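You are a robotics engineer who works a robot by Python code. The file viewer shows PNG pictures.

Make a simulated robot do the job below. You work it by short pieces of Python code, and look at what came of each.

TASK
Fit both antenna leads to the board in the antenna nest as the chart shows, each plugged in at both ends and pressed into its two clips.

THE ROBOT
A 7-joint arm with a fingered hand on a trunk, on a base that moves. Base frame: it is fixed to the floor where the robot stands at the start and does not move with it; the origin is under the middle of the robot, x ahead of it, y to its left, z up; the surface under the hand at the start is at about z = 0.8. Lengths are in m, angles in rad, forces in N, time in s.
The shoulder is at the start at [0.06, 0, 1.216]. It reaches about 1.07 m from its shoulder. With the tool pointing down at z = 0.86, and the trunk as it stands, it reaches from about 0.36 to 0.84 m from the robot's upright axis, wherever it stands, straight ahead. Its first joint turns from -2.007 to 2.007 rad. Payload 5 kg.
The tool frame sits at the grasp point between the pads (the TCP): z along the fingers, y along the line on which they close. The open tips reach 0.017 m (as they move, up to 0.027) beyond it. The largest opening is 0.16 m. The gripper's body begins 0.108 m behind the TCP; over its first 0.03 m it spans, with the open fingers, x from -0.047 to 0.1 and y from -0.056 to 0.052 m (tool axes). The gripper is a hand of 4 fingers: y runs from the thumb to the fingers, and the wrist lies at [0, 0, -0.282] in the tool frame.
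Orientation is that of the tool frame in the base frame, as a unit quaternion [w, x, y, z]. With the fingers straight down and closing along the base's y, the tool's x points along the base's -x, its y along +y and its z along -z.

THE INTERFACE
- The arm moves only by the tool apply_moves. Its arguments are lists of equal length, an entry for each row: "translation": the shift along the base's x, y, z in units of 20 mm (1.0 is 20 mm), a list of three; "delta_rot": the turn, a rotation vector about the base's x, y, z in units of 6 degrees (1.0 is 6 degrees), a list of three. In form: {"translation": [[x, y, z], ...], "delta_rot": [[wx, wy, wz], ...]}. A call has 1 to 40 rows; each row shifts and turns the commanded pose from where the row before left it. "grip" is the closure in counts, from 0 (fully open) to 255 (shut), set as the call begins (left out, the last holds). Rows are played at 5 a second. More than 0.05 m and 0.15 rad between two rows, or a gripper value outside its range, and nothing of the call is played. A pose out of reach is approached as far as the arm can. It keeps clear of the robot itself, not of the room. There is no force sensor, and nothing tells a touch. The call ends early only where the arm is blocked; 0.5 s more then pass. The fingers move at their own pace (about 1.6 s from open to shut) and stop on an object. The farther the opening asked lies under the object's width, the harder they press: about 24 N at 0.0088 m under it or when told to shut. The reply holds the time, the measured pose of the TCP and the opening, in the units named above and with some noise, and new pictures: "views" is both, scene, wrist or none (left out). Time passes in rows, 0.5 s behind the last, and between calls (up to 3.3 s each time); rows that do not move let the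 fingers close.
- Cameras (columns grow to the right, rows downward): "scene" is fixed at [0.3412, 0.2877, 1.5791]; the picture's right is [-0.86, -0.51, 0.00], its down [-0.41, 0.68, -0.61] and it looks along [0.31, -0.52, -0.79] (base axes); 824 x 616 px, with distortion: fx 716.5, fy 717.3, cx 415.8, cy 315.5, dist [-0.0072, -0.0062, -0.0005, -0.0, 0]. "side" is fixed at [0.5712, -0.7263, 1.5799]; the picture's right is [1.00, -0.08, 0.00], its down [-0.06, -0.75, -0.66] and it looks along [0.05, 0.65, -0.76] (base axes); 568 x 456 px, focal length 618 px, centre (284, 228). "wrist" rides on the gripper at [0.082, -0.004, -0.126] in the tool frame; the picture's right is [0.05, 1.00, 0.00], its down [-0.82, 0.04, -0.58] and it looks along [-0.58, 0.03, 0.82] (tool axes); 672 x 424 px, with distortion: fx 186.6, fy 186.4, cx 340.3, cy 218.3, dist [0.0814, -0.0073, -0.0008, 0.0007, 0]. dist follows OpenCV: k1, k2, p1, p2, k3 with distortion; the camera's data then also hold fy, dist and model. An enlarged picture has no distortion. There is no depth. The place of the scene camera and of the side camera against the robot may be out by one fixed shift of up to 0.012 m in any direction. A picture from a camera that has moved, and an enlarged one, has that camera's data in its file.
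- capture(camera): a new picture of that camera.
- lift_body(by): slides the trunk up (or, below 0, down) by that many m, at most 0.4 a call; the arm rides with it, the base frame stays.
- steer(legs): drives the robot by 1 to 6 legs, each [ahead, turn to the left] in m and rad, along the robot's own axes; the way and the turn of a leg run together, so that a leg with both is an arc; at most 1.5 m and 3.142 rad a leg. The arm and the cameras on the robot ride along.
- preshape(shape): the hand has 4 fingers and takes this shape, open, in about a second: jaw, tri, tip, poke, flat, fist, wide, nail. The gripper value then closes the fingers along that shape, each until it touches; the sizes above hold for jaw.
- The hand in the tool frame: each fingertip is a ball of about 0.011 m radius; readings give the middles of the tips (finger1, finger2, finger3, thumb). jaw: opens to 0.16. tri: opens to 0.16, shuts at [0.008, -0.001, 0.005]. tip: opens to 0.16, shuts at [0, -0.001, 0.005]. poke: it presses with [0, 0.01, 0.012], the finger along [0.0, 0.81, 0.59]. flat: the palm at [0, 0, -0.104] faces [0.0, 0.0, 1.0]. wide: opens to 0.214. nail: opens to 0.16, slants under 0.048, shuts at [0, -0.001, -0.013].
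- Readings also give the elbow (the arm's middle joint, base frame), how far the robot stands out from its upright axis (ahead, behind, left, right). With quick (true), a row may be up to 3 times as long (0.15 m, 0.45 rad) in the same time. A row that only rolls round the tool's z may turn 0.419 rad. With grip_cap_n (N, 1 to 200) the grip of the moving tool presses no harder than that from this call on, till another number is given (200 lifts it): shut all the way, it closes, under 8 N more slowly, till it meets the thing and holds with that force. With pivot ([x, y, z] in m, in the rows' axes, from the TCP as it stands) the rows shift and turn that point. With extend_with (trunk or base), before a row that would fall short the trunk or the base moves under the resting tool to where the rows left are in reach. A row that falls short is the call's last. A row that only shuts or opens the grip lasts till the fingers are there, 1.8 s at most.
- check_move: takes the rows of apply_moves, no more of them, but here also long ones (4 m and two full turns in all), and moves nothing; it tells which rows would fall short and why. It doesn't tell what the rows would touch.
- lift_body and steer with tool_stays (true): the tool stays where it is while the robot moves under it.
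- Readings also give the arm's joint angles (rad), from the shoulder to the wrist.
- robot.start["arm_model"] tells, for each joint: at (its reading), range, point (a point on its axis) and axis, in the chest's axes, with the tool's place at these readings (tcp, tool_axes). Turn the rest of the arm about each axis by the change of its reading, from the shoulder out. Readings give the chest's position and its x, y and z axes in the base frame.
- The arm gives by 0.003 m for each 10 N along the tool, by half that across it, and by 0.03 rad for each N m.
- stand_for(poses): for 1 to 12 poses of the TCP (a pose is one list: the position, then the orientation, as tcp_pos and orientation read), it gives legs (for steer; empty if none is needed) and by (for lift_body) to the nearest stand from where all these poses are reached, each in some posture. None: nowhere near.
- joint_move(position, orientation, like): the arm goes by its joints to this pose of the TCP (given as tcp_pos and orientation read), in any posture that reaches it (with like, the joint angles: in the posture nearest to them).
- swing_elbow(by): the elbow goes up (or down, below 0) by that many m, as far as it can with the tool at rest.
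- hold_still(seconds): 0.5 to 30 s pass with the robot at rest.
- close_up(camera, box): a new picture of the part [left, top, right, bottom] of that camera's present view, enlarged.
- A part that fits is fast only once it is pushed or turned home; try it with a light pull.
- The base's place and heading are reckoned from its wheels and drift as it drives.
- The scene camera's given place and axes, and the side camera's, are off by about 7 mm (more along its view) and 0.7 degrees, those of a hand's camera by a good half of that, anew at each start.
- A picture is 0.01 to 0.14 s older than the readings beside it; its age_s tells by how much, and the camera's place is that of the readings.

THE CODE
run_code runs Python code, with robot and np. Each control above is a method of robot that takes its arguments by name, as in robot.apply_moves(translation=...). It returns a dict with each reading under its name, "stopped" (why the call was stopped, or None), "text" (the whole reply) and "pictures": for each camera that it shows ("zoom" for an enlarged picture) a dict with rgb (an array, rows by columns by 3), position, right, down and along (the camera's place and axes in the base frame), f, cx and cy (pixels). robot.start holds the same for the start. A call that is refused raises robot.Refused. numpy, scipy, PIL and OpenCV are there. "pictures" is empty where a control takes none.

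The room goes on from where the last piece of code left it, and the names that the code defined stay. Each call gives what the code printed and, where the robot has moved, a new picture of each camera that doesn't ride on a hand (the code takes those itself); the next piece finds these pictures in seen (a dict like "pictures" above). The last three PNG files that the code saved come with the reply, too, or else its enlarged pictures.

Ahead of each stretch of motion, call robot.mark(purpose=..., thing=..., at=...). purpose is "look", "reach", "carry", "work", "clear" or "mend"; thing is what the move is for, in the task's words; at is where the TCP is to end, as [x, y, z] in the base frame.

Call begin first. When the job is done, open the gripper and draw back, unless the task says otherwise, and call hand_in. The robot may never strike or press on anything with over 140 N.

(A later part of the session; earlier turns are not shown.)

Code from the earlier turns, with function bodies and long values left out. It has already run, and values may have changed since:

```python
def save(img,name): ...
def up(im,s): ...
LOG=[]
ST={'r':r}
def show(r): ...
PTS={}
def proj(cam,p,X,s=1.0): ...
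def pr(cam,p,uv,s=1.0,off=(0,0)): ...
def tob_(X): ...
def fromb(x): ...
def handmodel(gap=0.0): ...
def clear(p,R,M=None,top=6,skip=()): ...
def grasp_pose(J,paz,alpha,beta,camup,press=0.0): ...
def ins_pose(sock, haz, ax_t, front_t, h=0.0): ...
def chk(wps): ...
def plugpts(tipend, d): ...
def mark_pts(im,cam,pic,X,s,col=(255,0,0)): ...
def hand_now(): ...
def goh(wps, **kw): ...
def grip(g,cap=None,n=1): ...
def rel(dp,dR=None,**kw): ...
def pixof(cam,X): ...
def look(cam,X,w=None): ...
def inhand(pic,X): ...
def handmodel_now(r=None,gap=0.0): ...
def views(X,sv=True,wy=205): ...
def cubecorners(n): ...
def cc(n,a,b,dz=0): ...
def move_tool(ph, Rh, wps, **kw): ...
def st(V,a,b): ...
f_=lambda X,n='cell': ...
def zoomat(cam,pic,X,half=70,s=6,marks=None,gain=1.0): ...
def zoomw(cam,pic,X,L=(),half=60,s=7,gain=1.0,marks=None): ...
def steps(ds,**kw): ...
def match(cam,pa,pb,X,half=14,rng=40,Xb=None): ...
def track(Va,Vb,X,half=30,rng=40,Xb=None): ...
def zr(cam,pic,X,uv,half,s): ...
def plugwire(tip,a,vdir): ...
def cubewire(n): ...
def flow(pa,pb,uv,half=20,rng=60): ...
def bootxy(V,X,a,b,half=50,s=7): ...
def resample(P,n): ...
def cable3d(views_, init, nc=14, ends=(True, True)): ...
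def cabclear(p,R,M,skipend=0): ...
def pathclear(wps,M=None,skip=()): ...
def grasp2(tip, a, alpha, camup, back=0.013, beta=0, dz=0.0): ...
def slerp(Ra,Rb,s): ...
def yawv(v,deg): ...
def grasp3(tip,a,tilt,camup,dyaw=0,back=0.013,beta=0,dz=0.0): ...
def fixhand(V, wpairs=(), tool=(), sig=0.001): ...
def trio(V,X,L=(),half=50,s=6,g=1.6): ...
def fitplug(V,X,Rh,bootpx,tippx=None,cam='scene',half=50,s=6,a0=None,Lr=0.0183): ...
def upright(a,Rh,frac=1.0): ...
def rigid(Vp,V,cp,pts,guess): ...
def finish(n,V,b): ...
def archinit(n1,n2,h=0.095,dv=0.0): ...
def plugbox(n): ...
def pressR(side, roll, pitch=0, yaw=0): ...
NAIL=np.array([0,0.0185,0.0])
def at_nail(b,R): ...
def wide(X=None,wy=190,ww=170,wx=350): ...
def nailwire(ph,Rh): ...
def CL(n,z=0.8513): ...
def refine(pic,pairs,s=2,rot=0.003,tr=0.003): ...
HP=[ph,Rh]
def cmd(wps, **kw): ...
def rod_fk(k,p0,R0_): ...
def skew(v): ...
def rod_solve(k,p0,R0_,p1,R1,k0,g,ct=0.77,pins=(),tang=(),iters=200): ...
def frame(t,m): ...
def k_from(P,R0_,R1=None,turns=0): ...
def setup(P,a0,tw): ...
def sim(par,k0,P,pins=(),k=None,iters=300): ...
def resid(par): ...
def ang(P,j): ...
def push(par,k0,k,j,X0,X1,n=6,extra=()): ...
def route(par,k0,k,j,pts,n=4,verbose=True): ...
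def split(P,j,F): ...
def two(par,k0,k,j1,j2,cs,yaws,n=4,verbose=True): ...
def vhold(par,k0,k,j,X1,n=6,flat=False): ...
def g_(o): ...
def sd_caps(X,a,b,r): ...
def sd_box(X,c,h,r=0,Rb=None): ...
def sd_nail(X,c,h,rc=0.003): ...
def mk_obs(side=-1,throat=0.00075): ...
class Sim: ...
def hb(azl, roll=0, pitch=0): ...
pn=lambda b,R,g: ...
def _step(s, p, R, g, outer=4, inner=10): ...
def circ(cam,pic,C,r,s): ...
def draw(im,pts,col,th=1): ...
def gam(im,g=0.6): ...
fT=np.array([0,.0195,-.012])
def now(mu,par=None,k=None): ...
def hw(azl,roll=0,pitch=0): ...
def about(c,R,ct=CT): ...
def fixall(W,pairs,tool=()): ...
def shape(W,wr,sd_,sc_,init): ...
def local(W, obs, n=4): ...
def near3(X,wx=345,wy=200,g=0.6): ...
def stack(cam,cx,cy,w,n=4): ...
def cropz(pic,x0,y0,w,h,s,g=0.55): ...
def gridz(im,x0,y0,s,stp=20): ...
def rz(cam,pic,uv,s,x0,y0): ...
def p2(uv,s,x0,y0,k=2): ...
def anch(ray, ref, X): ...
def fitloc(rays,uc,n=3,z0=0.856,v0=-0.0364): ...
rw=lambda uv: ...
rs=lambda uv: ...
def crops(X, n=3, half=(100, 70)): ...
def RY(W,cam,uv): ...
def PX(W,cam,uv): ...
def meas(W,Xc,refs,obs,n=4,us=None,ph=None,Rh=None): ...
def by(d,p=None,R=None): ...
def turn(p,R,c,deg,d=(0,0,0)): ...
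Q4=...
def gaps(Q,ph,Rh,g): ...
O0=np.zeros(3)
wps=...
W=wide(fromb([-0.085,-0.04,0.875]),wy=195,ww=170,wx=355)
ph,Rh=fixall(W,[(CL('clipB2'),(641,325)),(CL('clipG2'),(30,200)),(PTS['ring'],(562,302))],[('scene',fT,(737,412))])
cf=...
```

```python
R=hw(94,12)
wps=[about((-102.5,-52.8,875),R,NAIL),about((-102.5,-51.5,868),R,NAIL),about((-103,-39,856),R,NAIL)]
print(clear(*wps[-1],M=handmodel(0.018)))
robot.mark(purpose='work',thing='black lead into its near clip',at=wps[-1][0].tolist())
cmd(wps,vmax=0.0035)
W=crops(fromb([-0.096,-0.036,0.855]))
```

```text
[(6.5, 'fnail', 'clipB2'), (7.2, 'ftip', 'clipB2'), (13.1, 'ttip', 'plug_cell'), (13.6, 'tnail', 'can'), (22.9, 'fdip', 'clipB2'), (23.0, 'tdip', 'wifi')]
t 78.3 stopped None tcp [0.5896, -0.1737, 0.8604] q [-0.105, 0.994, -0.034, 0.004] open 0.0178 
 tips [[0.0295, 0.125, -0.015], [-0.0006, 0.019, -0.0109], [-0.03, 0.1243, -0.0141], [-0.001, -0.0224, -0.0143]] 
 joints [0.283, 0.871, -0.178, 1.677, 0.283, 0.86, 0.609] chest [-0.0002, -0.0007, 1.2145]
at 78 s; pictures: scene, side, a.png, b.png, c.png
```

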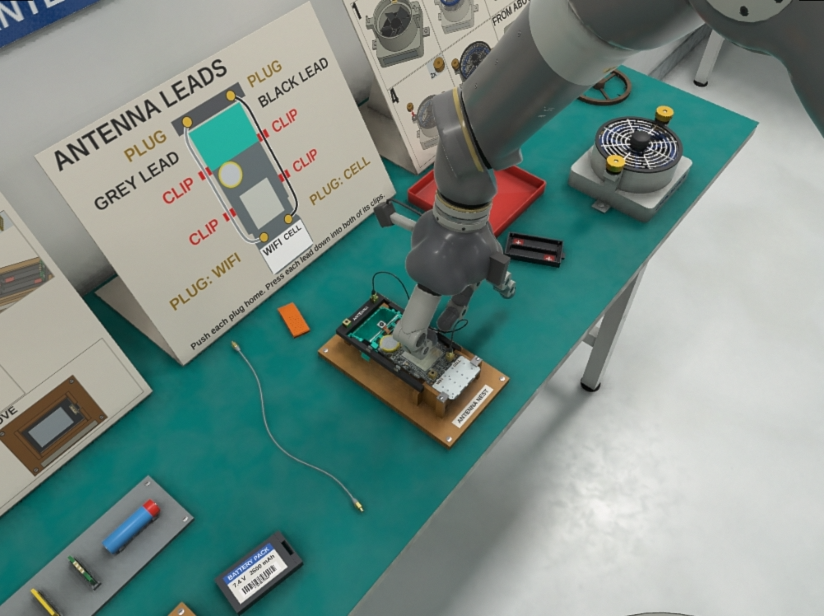

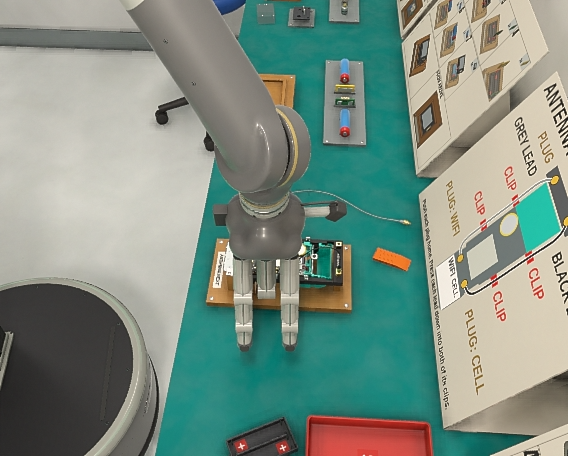

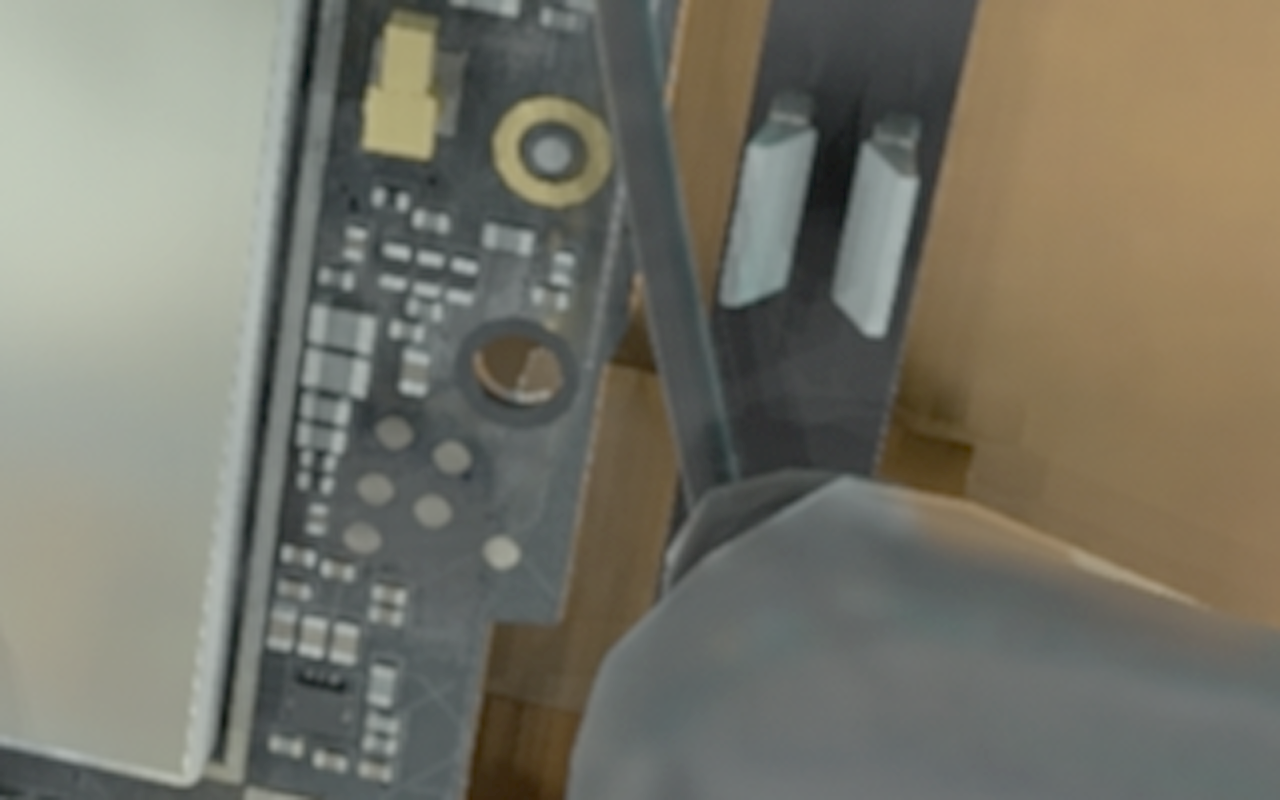

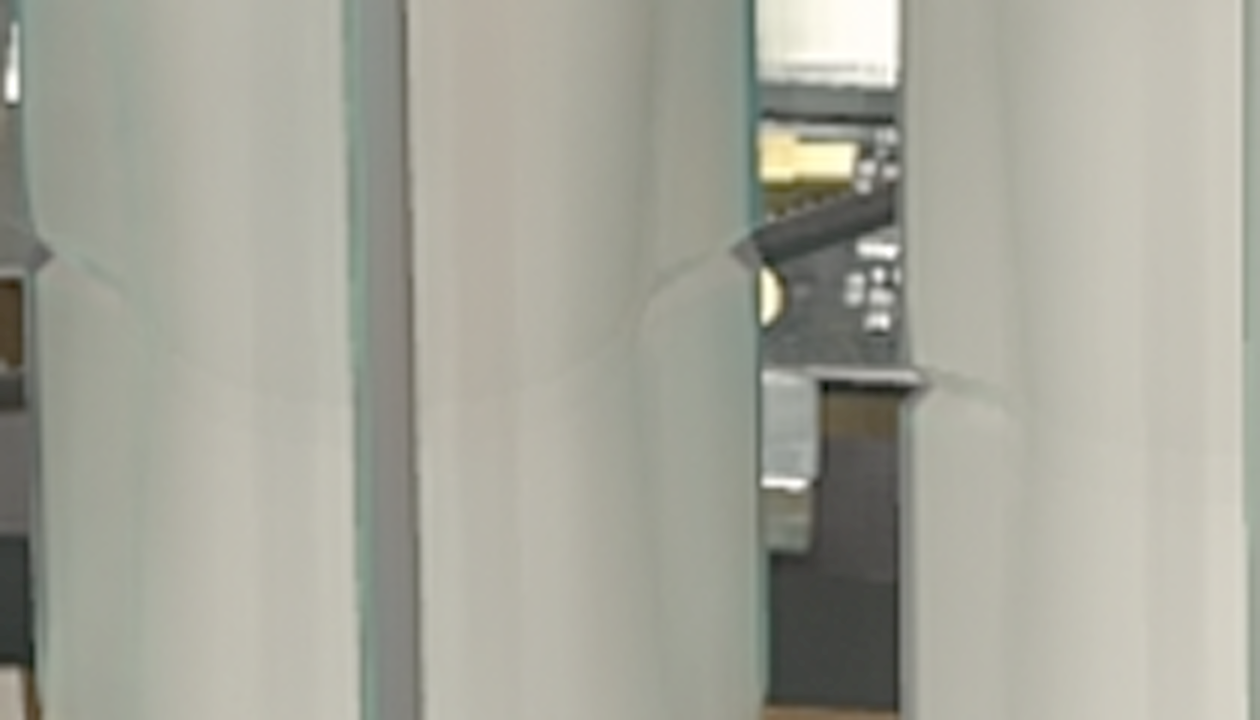

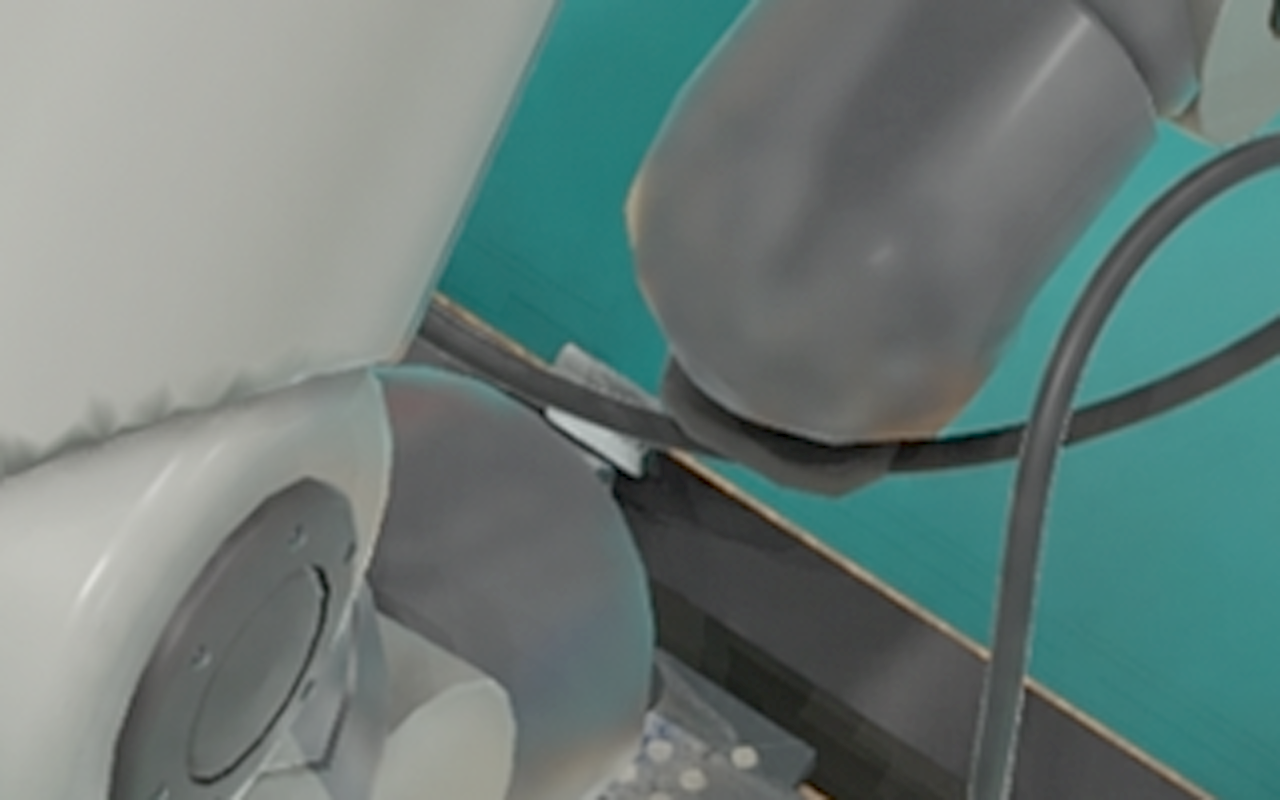

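```python
ph,Rh=fixall(W,[(CL('clipB2'),PX(W,'wrist',(820,243))),(PTS['ring'],PX(W,'wrist',(552,153)))],[('scene',fT,PX(W,'scene',(848,232)))])
cf=meas(W,CL('clipB2'),dict(wrist=(820,243),side=(738,429),scene=(585,408)),
 dict(wrist=[(628,0),(640,120),(660,240),(687,370),(715,485)],side=[(765,245),(830,226),(890,205)],scene=[(430,320),(500,364),(580,402),(660,428),(900,457)]),n=3,us=[-18,-14,-10,-6,-3,0,3,6],ph=ph,Rh=Rh)
print((tob_(ph+Rh@NAIL)*1000).round(1))
```

```text
hand fix mm [-0.64  4.58  0.52] [-0.2 -0.6 -0.   0.5 -0.3  0.1]
hand - HP (board mm) [-0.11 -0.15  0.52]
rms 0.47
-18 dv -3.6 z 859.0 [-7.1 17.9 -2.5]
-14 dv -1.5 z 857.7 [-3.  16.5 -0.8]
-10 dv 0.3 z 857.0 [ 1.1 15.1  0.2]
-6 dv 1.9 z 856.7 [ 5.2 13.9  0.7]
-3 dv 3.0 z 856.9 [ 8.3 13.   0.7]
0 dv 3.9 z 857.4 [11.4 12.2  0.4]
3 dv 4.8 z 858.2 [14.4 11.4 -0.2]
6 dv 5.5 z 859.3 [17.4 10.7 -1.1]
[-103.1  -39.1  856.5]
at 78 s; pictures: none, as the robot has not moved
```

```python
W2_=stack('wrist',362,232,112,3);save(gam(up(W2_['rgb'],2),0.55),'a')
save(cropz(W['scene'],W['o']['scene'][1]+140,W['o']['scene'][2]+70,130,70,10,0.45),'c')
```

```text
at 78 s; pictures: a.png, c.png
```

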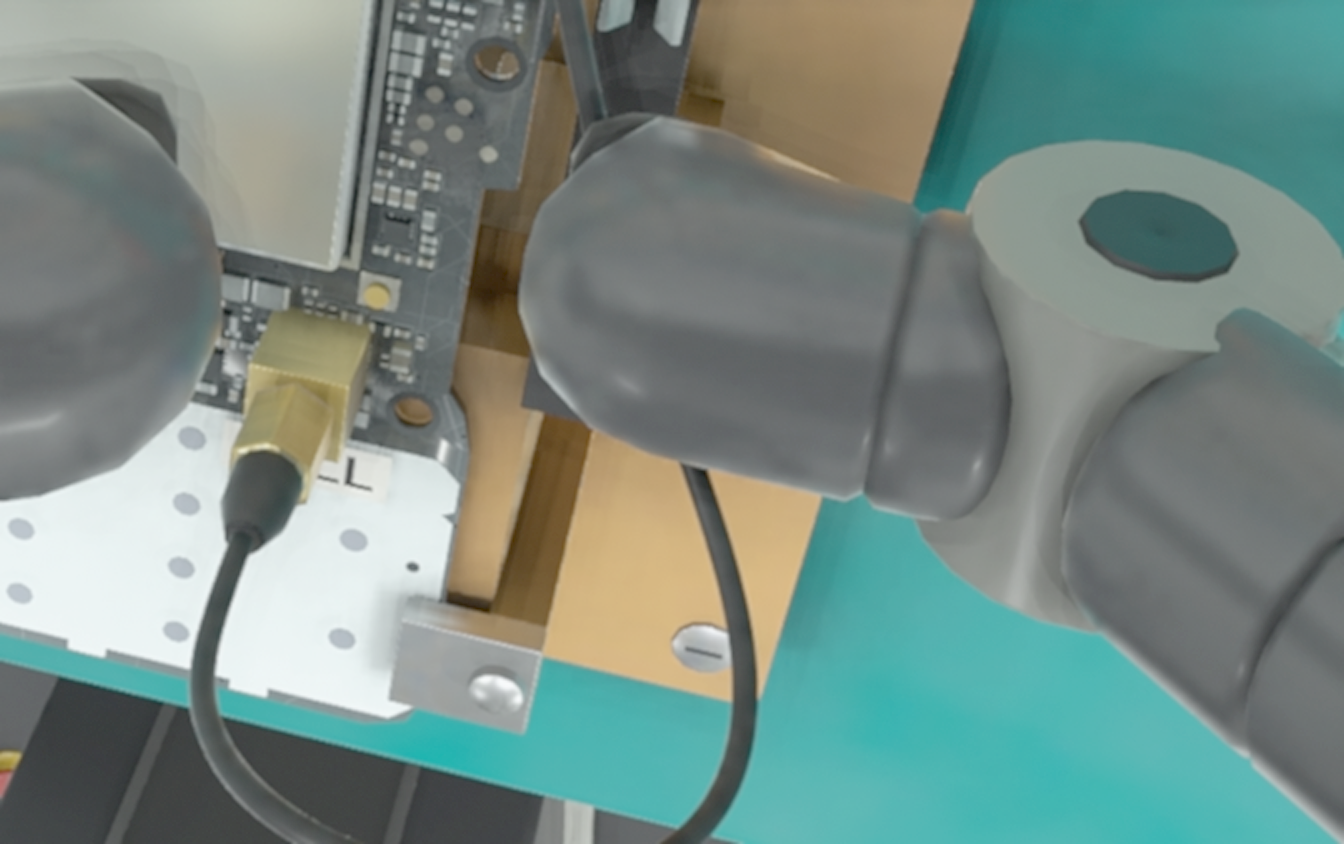

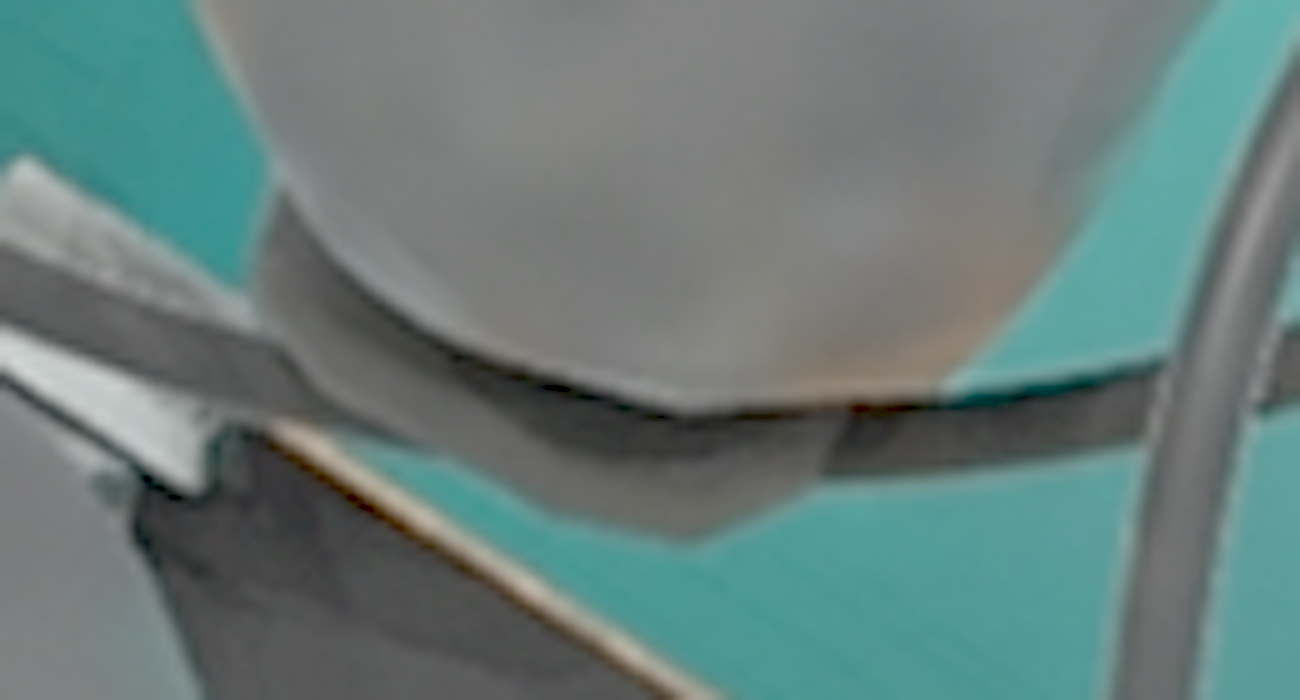

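```python
q=dict(W2_);q['position']=W['fix']['position'];Xc=CL('clipB2')
refs=dict(wrist=(820,243),side=(738,429),scene=(585,408))
obs=dict(wrist=[(628,0),(640,120),(660,240),(687,370),(715,485)],side=[(765,245),(830,226),(890,205)],scene=[(430,320),(500,364),(580,402),(660,428),(900,457),(1000,446),(1100,420),(1200,378),(1275,335)])
rays=[anch(RY(W,c,u_),RY(W,c,refs[c]),Xc) for c in obs for u_ in obs[c]]+[pr('wrist',q,u_,2) for u_ in [(692,467),(708,515),(722,560)]]
for n in (4,5):
    cf=fitloc(rays,-0.1,n,z0=0.86)
    for du in [-30,-24,-18,-14,-10,-6,0,6]:
        x=cf(-0.0922+du/1000)[0];t=(fromb(x)-ph)@Rh;print(du,(x*1000).round(1),(t*1000).round(1),'ball %.1f'%(np.linalg.norm(t-fT)*1000))
```

```text
rms 0.64
-30 [-122.2  -48.3  868.2] [-19.7  23.7 -13.1] ball 20.2
-24 [-116.2  -43.6  862.3] [-13.4  20.7  -6.5] ball 14.5
-18 [-110.2  -39.7  858.7] [-7.1 18.1 -2.2] ball 12.2
-14 [-106.2  -37.6  857.4] [-3.  16.6 -0.5] ball 12.3
-10 [-102.2  -35.7  856.7] [ 1.1 15.2  0.5] ball 13.3
-6 [-98.2 -34.1 856.7] [ 5.2 13.9  0.8] ball 14.9
0 [-92.2 -32.1 857.5] [11.4 12.2  0.3] ball 18.3
6 [-86.2 -30.5 859.1] [17.5 10.7 -1. ] ball 22.4
rms 0.38
-30 [-122.2  -48.3  868.2] [-19.7  23.7 -13.1] ball 20.2
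-24 [-116.2  -43.5  862.3] [-13.4  20.6  -6.4] ball 14.6
-18 [-110.2  -39.7  858.9] [-7.1 18.  -2.4] ball 12.0
-14 [-106.2  -37.6  857.7] [-3.  16.5 -0.8] ball 12.0
-10 [-102.2  -35.7  857. ] [ 1.1 15.1  0.2] ball 13.0
-6 [-98.2 -34.1 856.8] [ 5.2 13.9  0.7] ball 14.9
0 [-92.2 -32.1 857.4] [11.4 12.2  0.5] ball 18.4
6 [-86.2 -30.5 859.3] [17.5 10.7 -1.2] ball 22.3
at 78 s; pictures: none, as the robot has not moved
```

```python
HP[0]=ph.copy()
CQ=np.array([0,.0155,-.0006]);print((tob_(ph+Rh@CQ)*1000).round(1))
wps=[about((-103.2,-39.3,855),hw(93,9),CQ),about((-103.2,-39.2,850.8),hw(92,7),CQ)]
print(clear(*wps[-1],M=handmodel(0.018)))
cmd(wps,vmax=0.002)
W=crops(fromb([-0.096,-0.036,0.852]))
```

```text
[-103.3  -36.3  857.7]
[(1.7, 'fnail', 'clipB2'), (3.4, 'ftip', 'clipB2'), (4.7, 'tnail', 'can'), (5.7, 'ttip', 'can'), (13.7, 'tdip', 'wifi'), (22.4, 'fdip', 'clipB2')]
t 79.9 stopped None tcp [0.5906, -0.1773, 0.8532] q [-0.063, 0.997, -0.05, 0.005] open 0.0178 
 tips [[0.0295, 0.125, -0.015], [-0.0006, 0.019, -0.0109], [-0.03, 0.1243, -0.0141], [-0.001, -0.0224, -0.0143]] 
 joints [0.208, 0.874, -0.229, 1.703, 0.291, 0.775, 0.707] chest [-0.0002, -0.0005, 1.2145]
at 80 s; pictures: scene, side, a.png, b.png, c.png
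```

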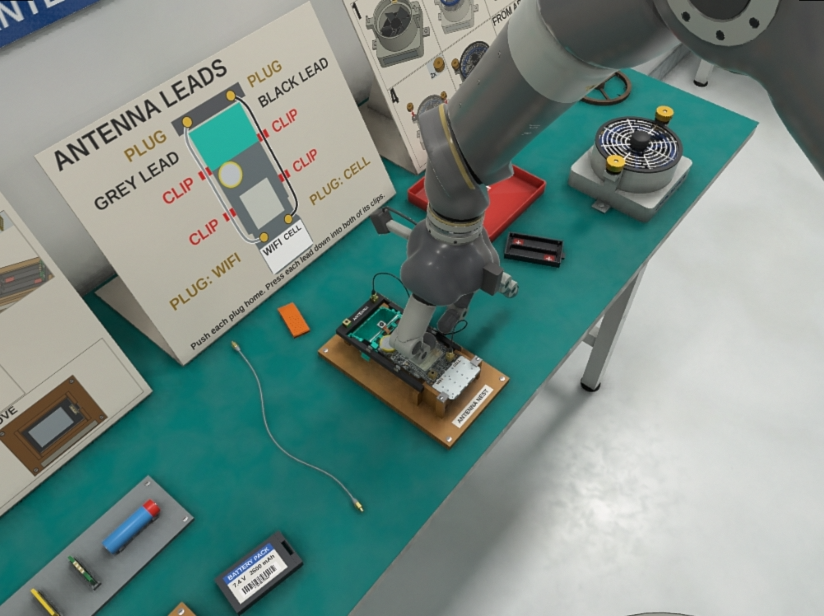

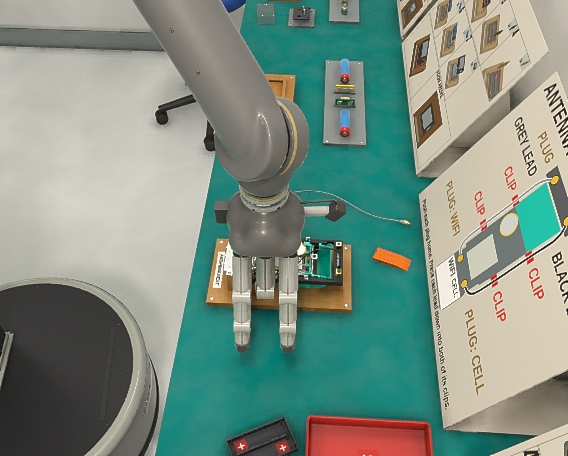

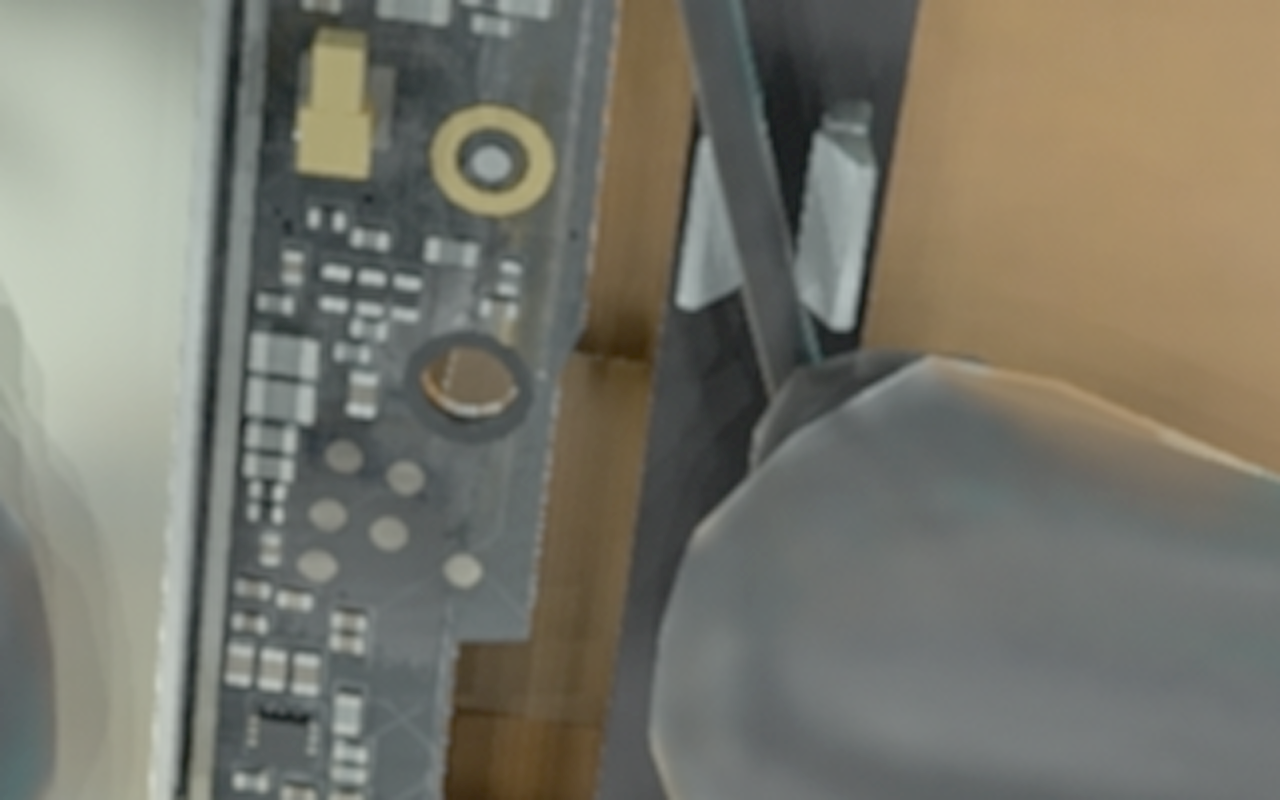

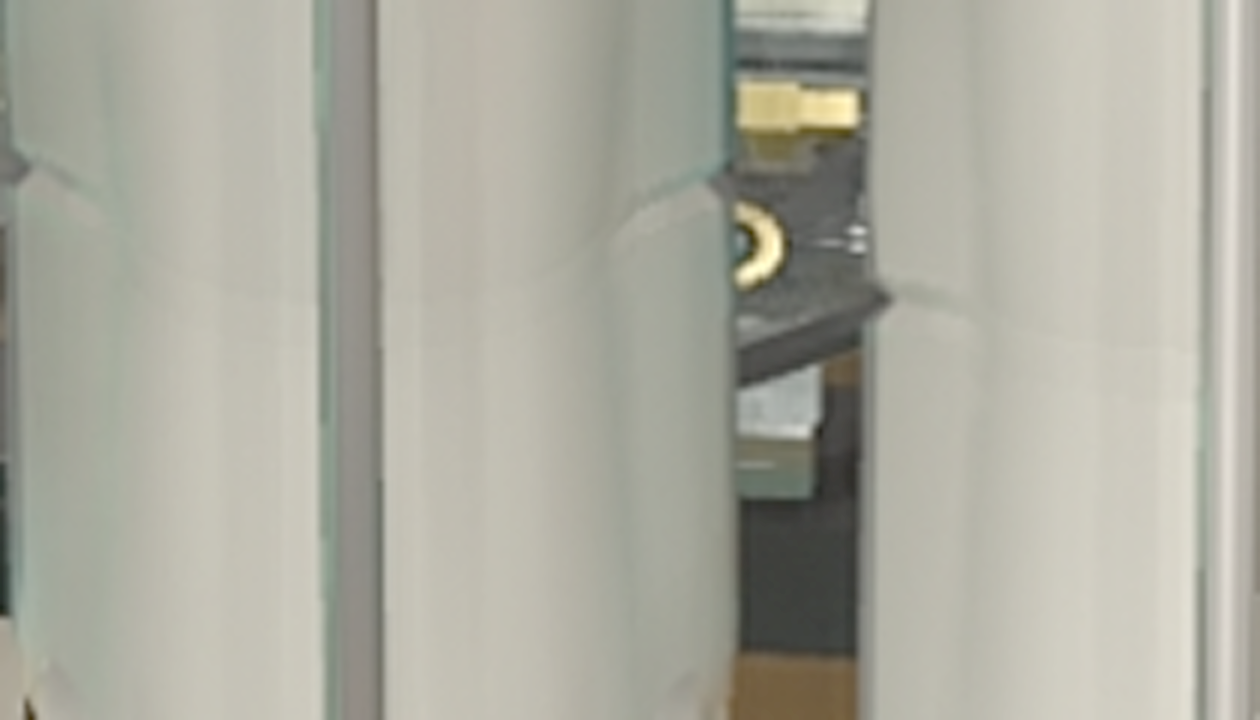

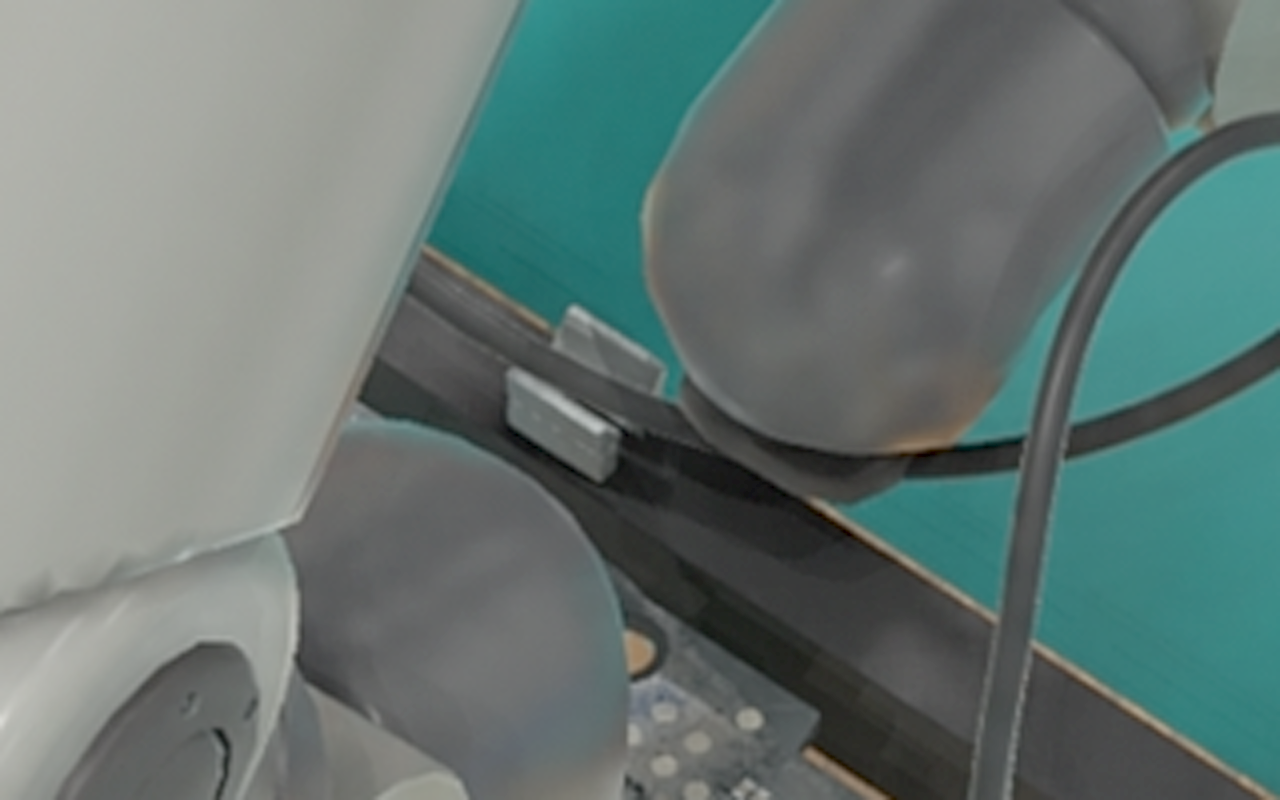

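```python
wps=[about((-103.3,-38.6,849),hw(92,7),CQ),about((-103.3,-37.4,847.4),hw(92,7),CQ),about((-103.3,-37.2,846.2),hw(92,7),CQ)]
cmd(wps,vmax=0.0012)
W=crops(fromb([-0.096,-0.036,0.852]))
```

```text
t 81.7 stopped None tcp [0.5919, -0.1756, 0.8476] q [-0.063, 0.997, -0.05, 0.005] open 0.019 
 tips [[0.0295, 0.125, -0.015], [0.0003, 0.0199, -0.0123], [-0.03, 0.1243, -0.0141], [-0.001, -0.0224, -0.0143]] 
 joints [0.206, 0.881, -0.227, 1.703, 0.298, 0.764, 0.709] chest [-0.0003, -0.0007, 1.2145]
at 82 s; pictures: scene, side, a.png, b.png, c.png
```

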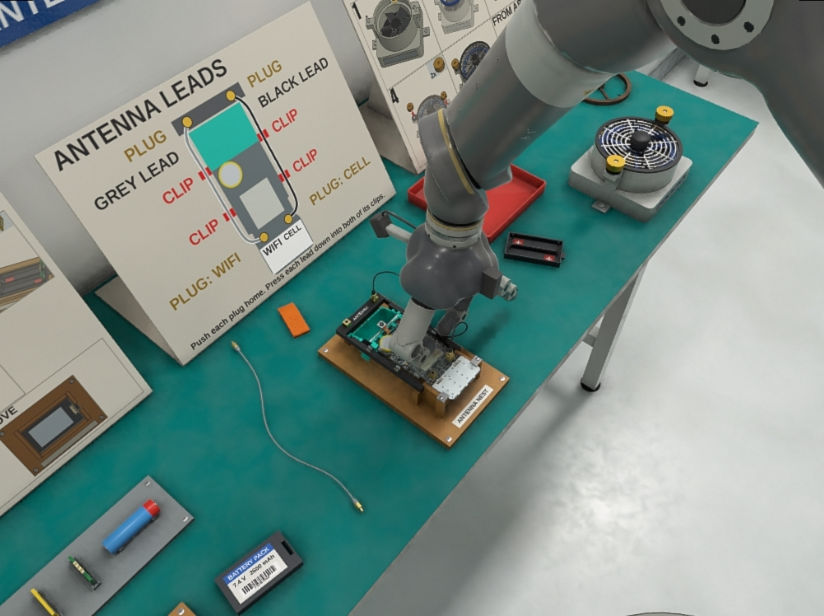

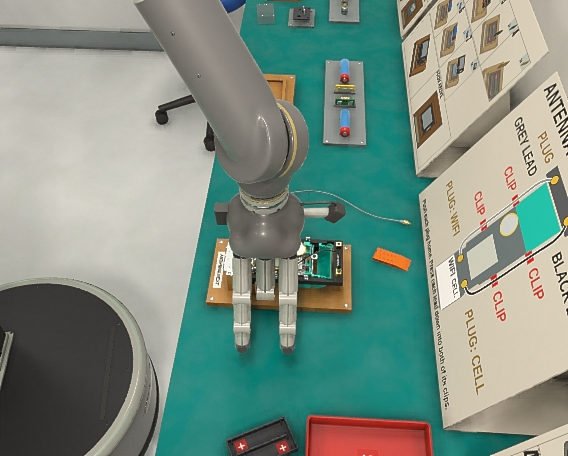

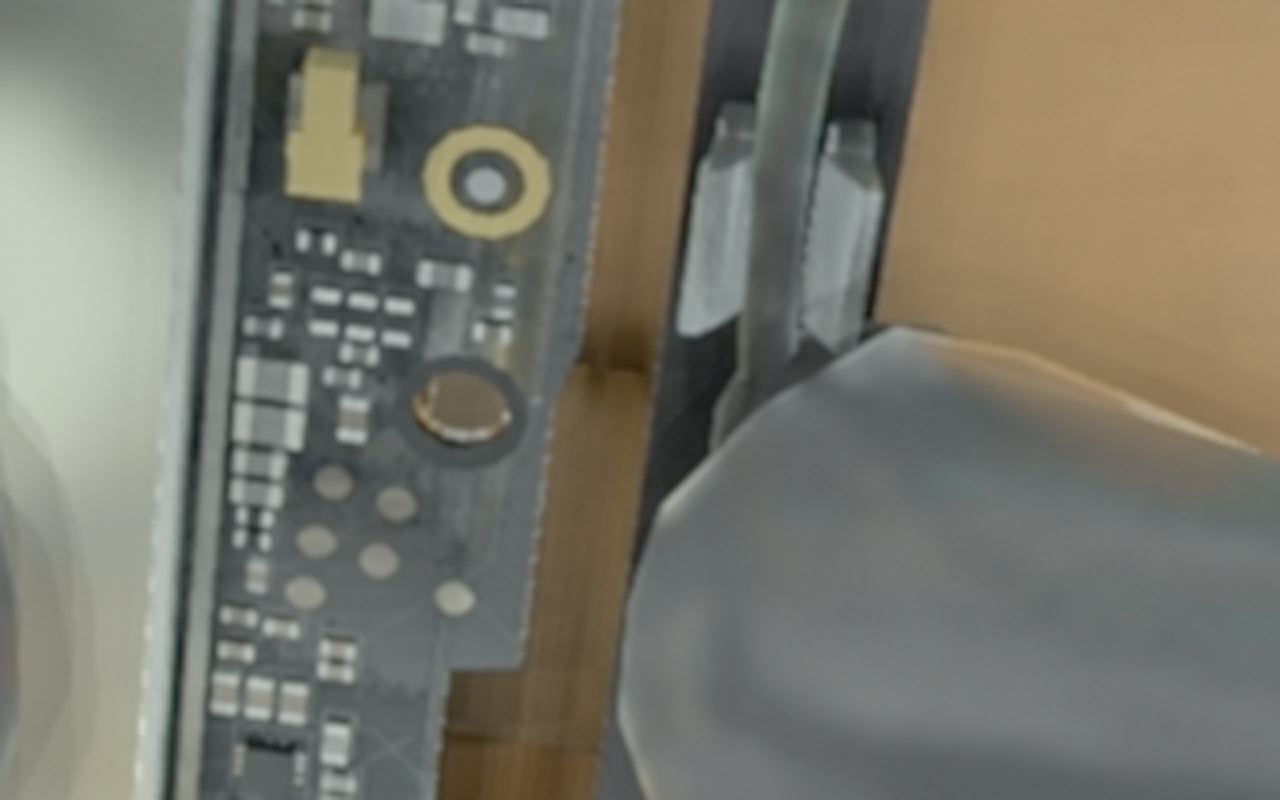

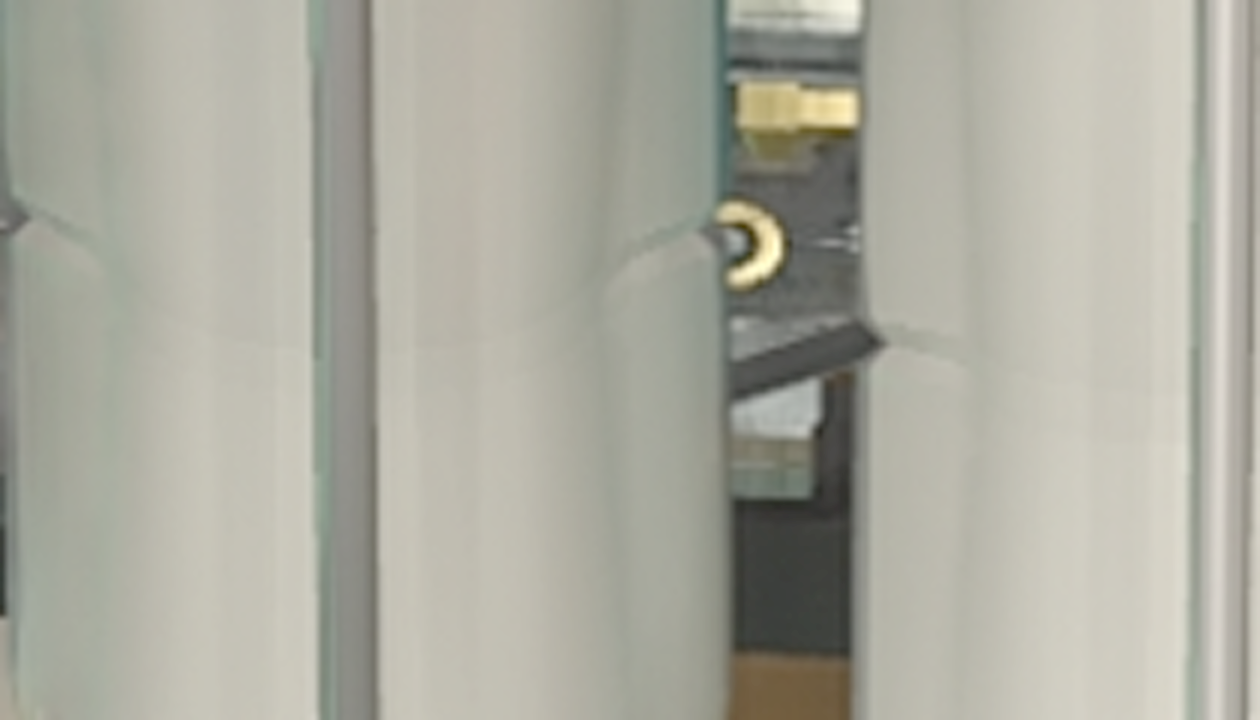

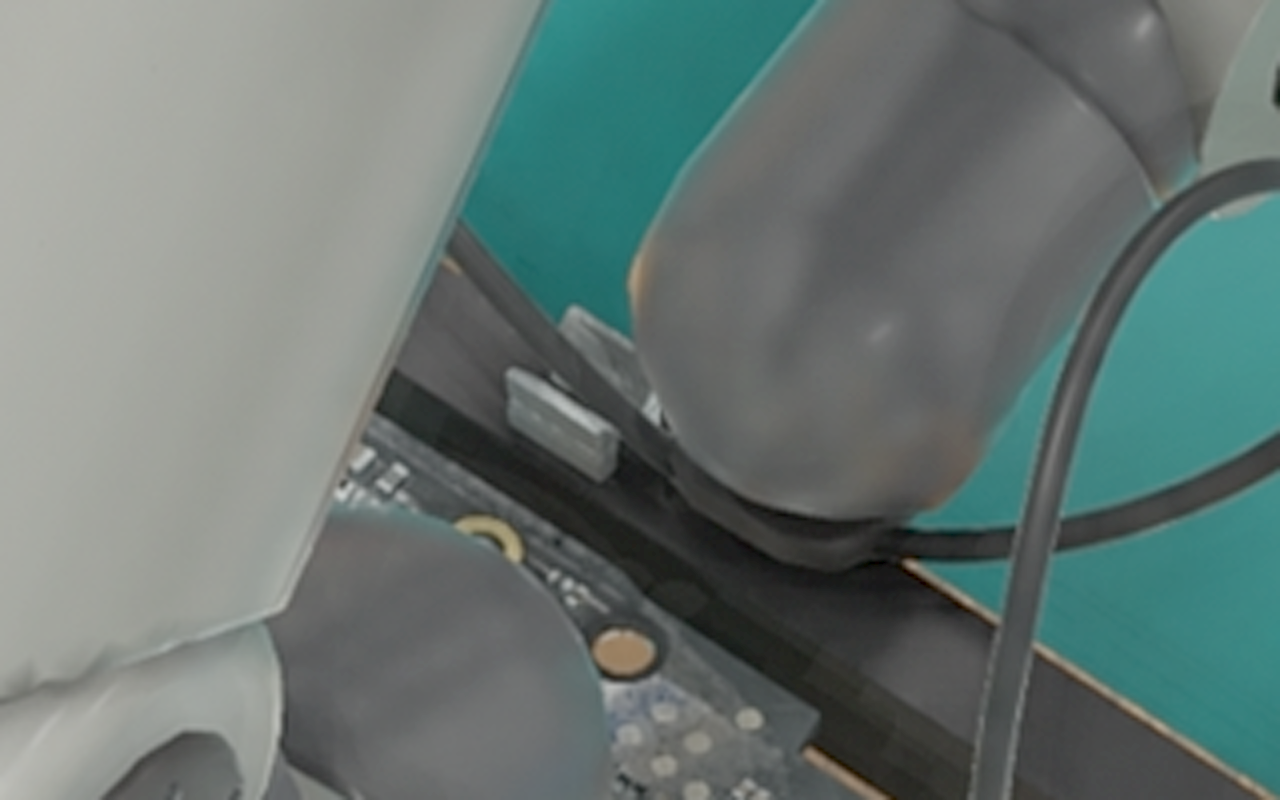

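```python
ph,Rh=fixall(W,[(CL('clipB2'),PX(W,'wrist',(782,268))),(PTS['ring'],PX(W,'wrist',(486,184)))],[('scene',fT+[0.0009,0.0009,-0.0014],PX(W,'scene',(855,305)))])
cf=meas(W,CL('clipB2'),dict(wrist=(782,268),side=(738,378),scene=(587,370)),
 dict(wrist=[(812,0),(797,80),(786,160),(777,250),(768,350)],side=[(738,385),(800,363),(860,342)],scene=[(455,238),(510,301),(560,355),(610,405),(655,447)]),n=3,us=[-8,-6,-3,0,3,6],ph=ph,Rh=Rh)
print((tob_(ph+Rh@(fT+[0.0009,0.0009,-0.0014]))*1000).round(1))
Zk=stack('wrist',350,190,112,4);c=proj('wrist',dict(Zk,position=W['fix']['position']),CL('clipB2'))[0].astype(int);save(cropz(Zk,c[0]-50,c[1]-55,100,100,9,0.5),'a')
c=proj('scene',W['scene'],CL('clipG2'))[0].astype(int);print(c)
Zg=stack('scene',*pixof('scene',CL('clipG1')),130,4);c=proj('scene',Zg,CL('clipG1'))[0].astype(int);save(cropz(Zg,c[0]-40,c[1]-30,80,70,12,0.6),'c')
```

```text
hand fix mm [-1.26  3.81 -0.29] [-0.2 -0.8 -0.2  0.6 -0.7  0.3]
hand - HP (board mm) [-0.03 -0.44 -1.42]
rms 0.17
-8 dv -0.3 z 847.2 [ 3.1 14.  -2.9]
-6 dv -0.2 z 847.9 [ 5.1 13.8 -3.6]
-3 dv 0.0 z 849.2 [ 8.1 13.6 -4.8]
0 dv 0.2 z 850.7 [11.2 13.4 -6.2]
3 dv 0.3 z 852.4 [14.2 13.1 -7.9]
6 dv 0.5 z 854.4 [17.2 12.9 -9.9]
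[-102.2  -44.   856.8]
[159 535]
at 82 s; pictures: a.png, c.png
```

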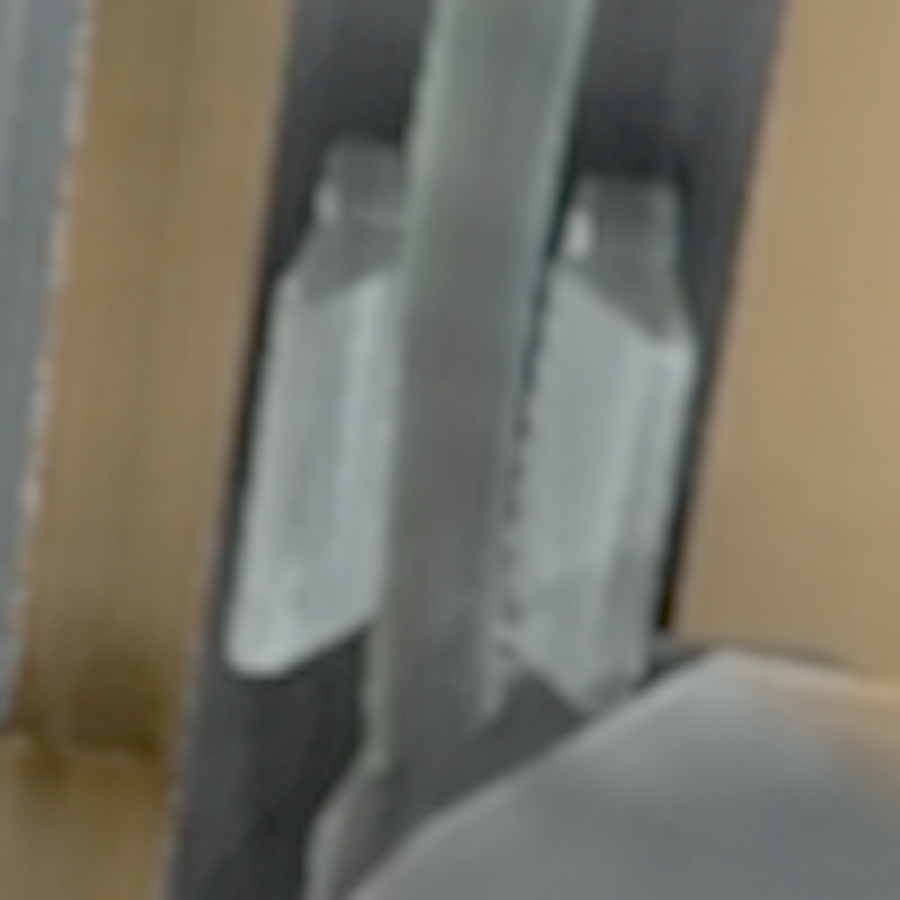

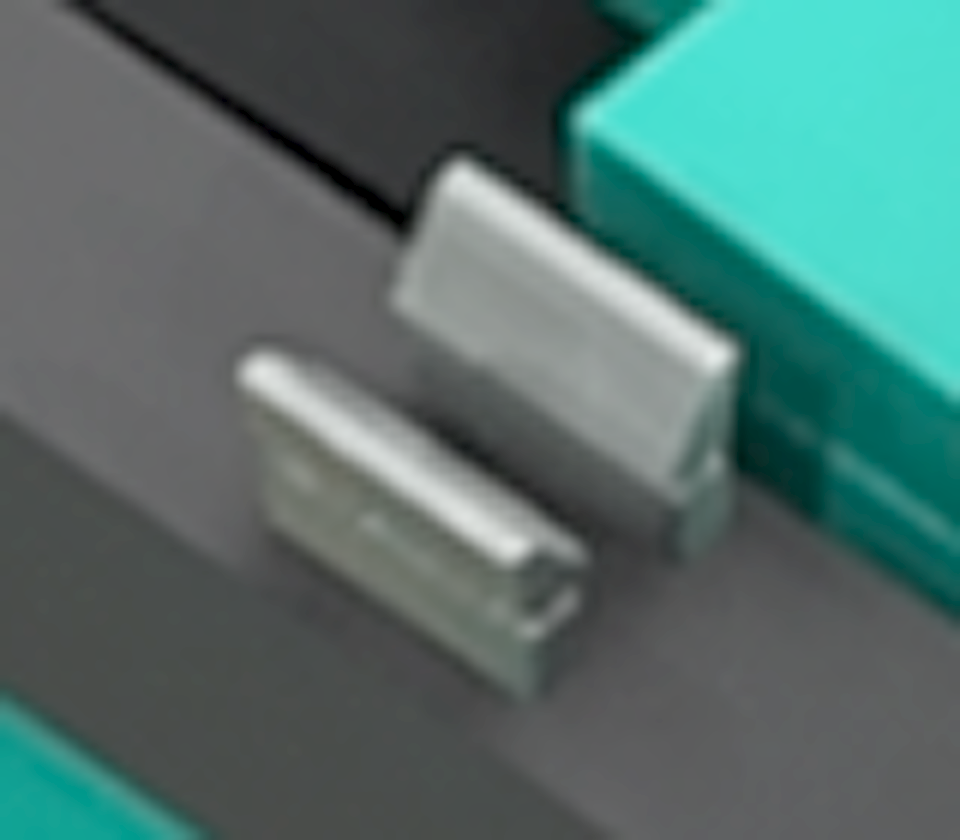

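```python
HP[0]=ph.copy()
wps=[about((-103.3,-38.5,852),hw(92,7),CQ),about((-103.5,-46,870),hw(92,7),CQ),about((-104,-46,888),hw(93,5),CQ),about((-107,8,914),hw(95,0),O0)]
robot.mark(purpose='mend',thing='black lead, to press it on both sides of its near clip',at=wps[-1][0].tolist())
cmd(wps,vmax=0.014,wmax=0.08)
r=robot.preshape(shape='tri');ST['r']=r;LOG.append(r);show(r);print(r['elbow'])
W=wide(fromb([-0.085,-0.04,0.885]),wy=190,ww=230,wx=420)
```

```text
t 83.9 stopped None tcp [0.5927, -0.1447, 0.913] q [0.002, 1.0, -0.023, 0.003] open 0.0179 
 tips [[0.0295, 0.125, -0.015], [-0.0001, 0.0201, -0.0113], [-0.03, 0.1243, -0.0141], [-0.001, -0.0224, -0.0143]] 
 joints [-0.007, 0.735, -0.349, 1.787, 0.166, 0.789, 0.86] chest [-0.0001, -0.0008, 1.2145]
t 84.8 stopped None tcp [0.5927, -0.1442, 0.9131] q [0.001, 1.0, -0.023, 0.003] open 0.1586 
 tips [[0.0305, 0.091, 0.0064], [0.0001, 0.0847, 0.0073], [-0.03, 0.1243, -0.0141], [0.0004, -0.0887, 0.0052]] 
 joints [-0.007, 0.737, -0.349, 1.785, 0.166, 0.791, 0.86] chest [-0.0002, -0.0007, 1.2145]
[0.3491, -0.0092, 1.4773]
at 85 s; pictures: scene, side, a.png, b.png, c.png
```

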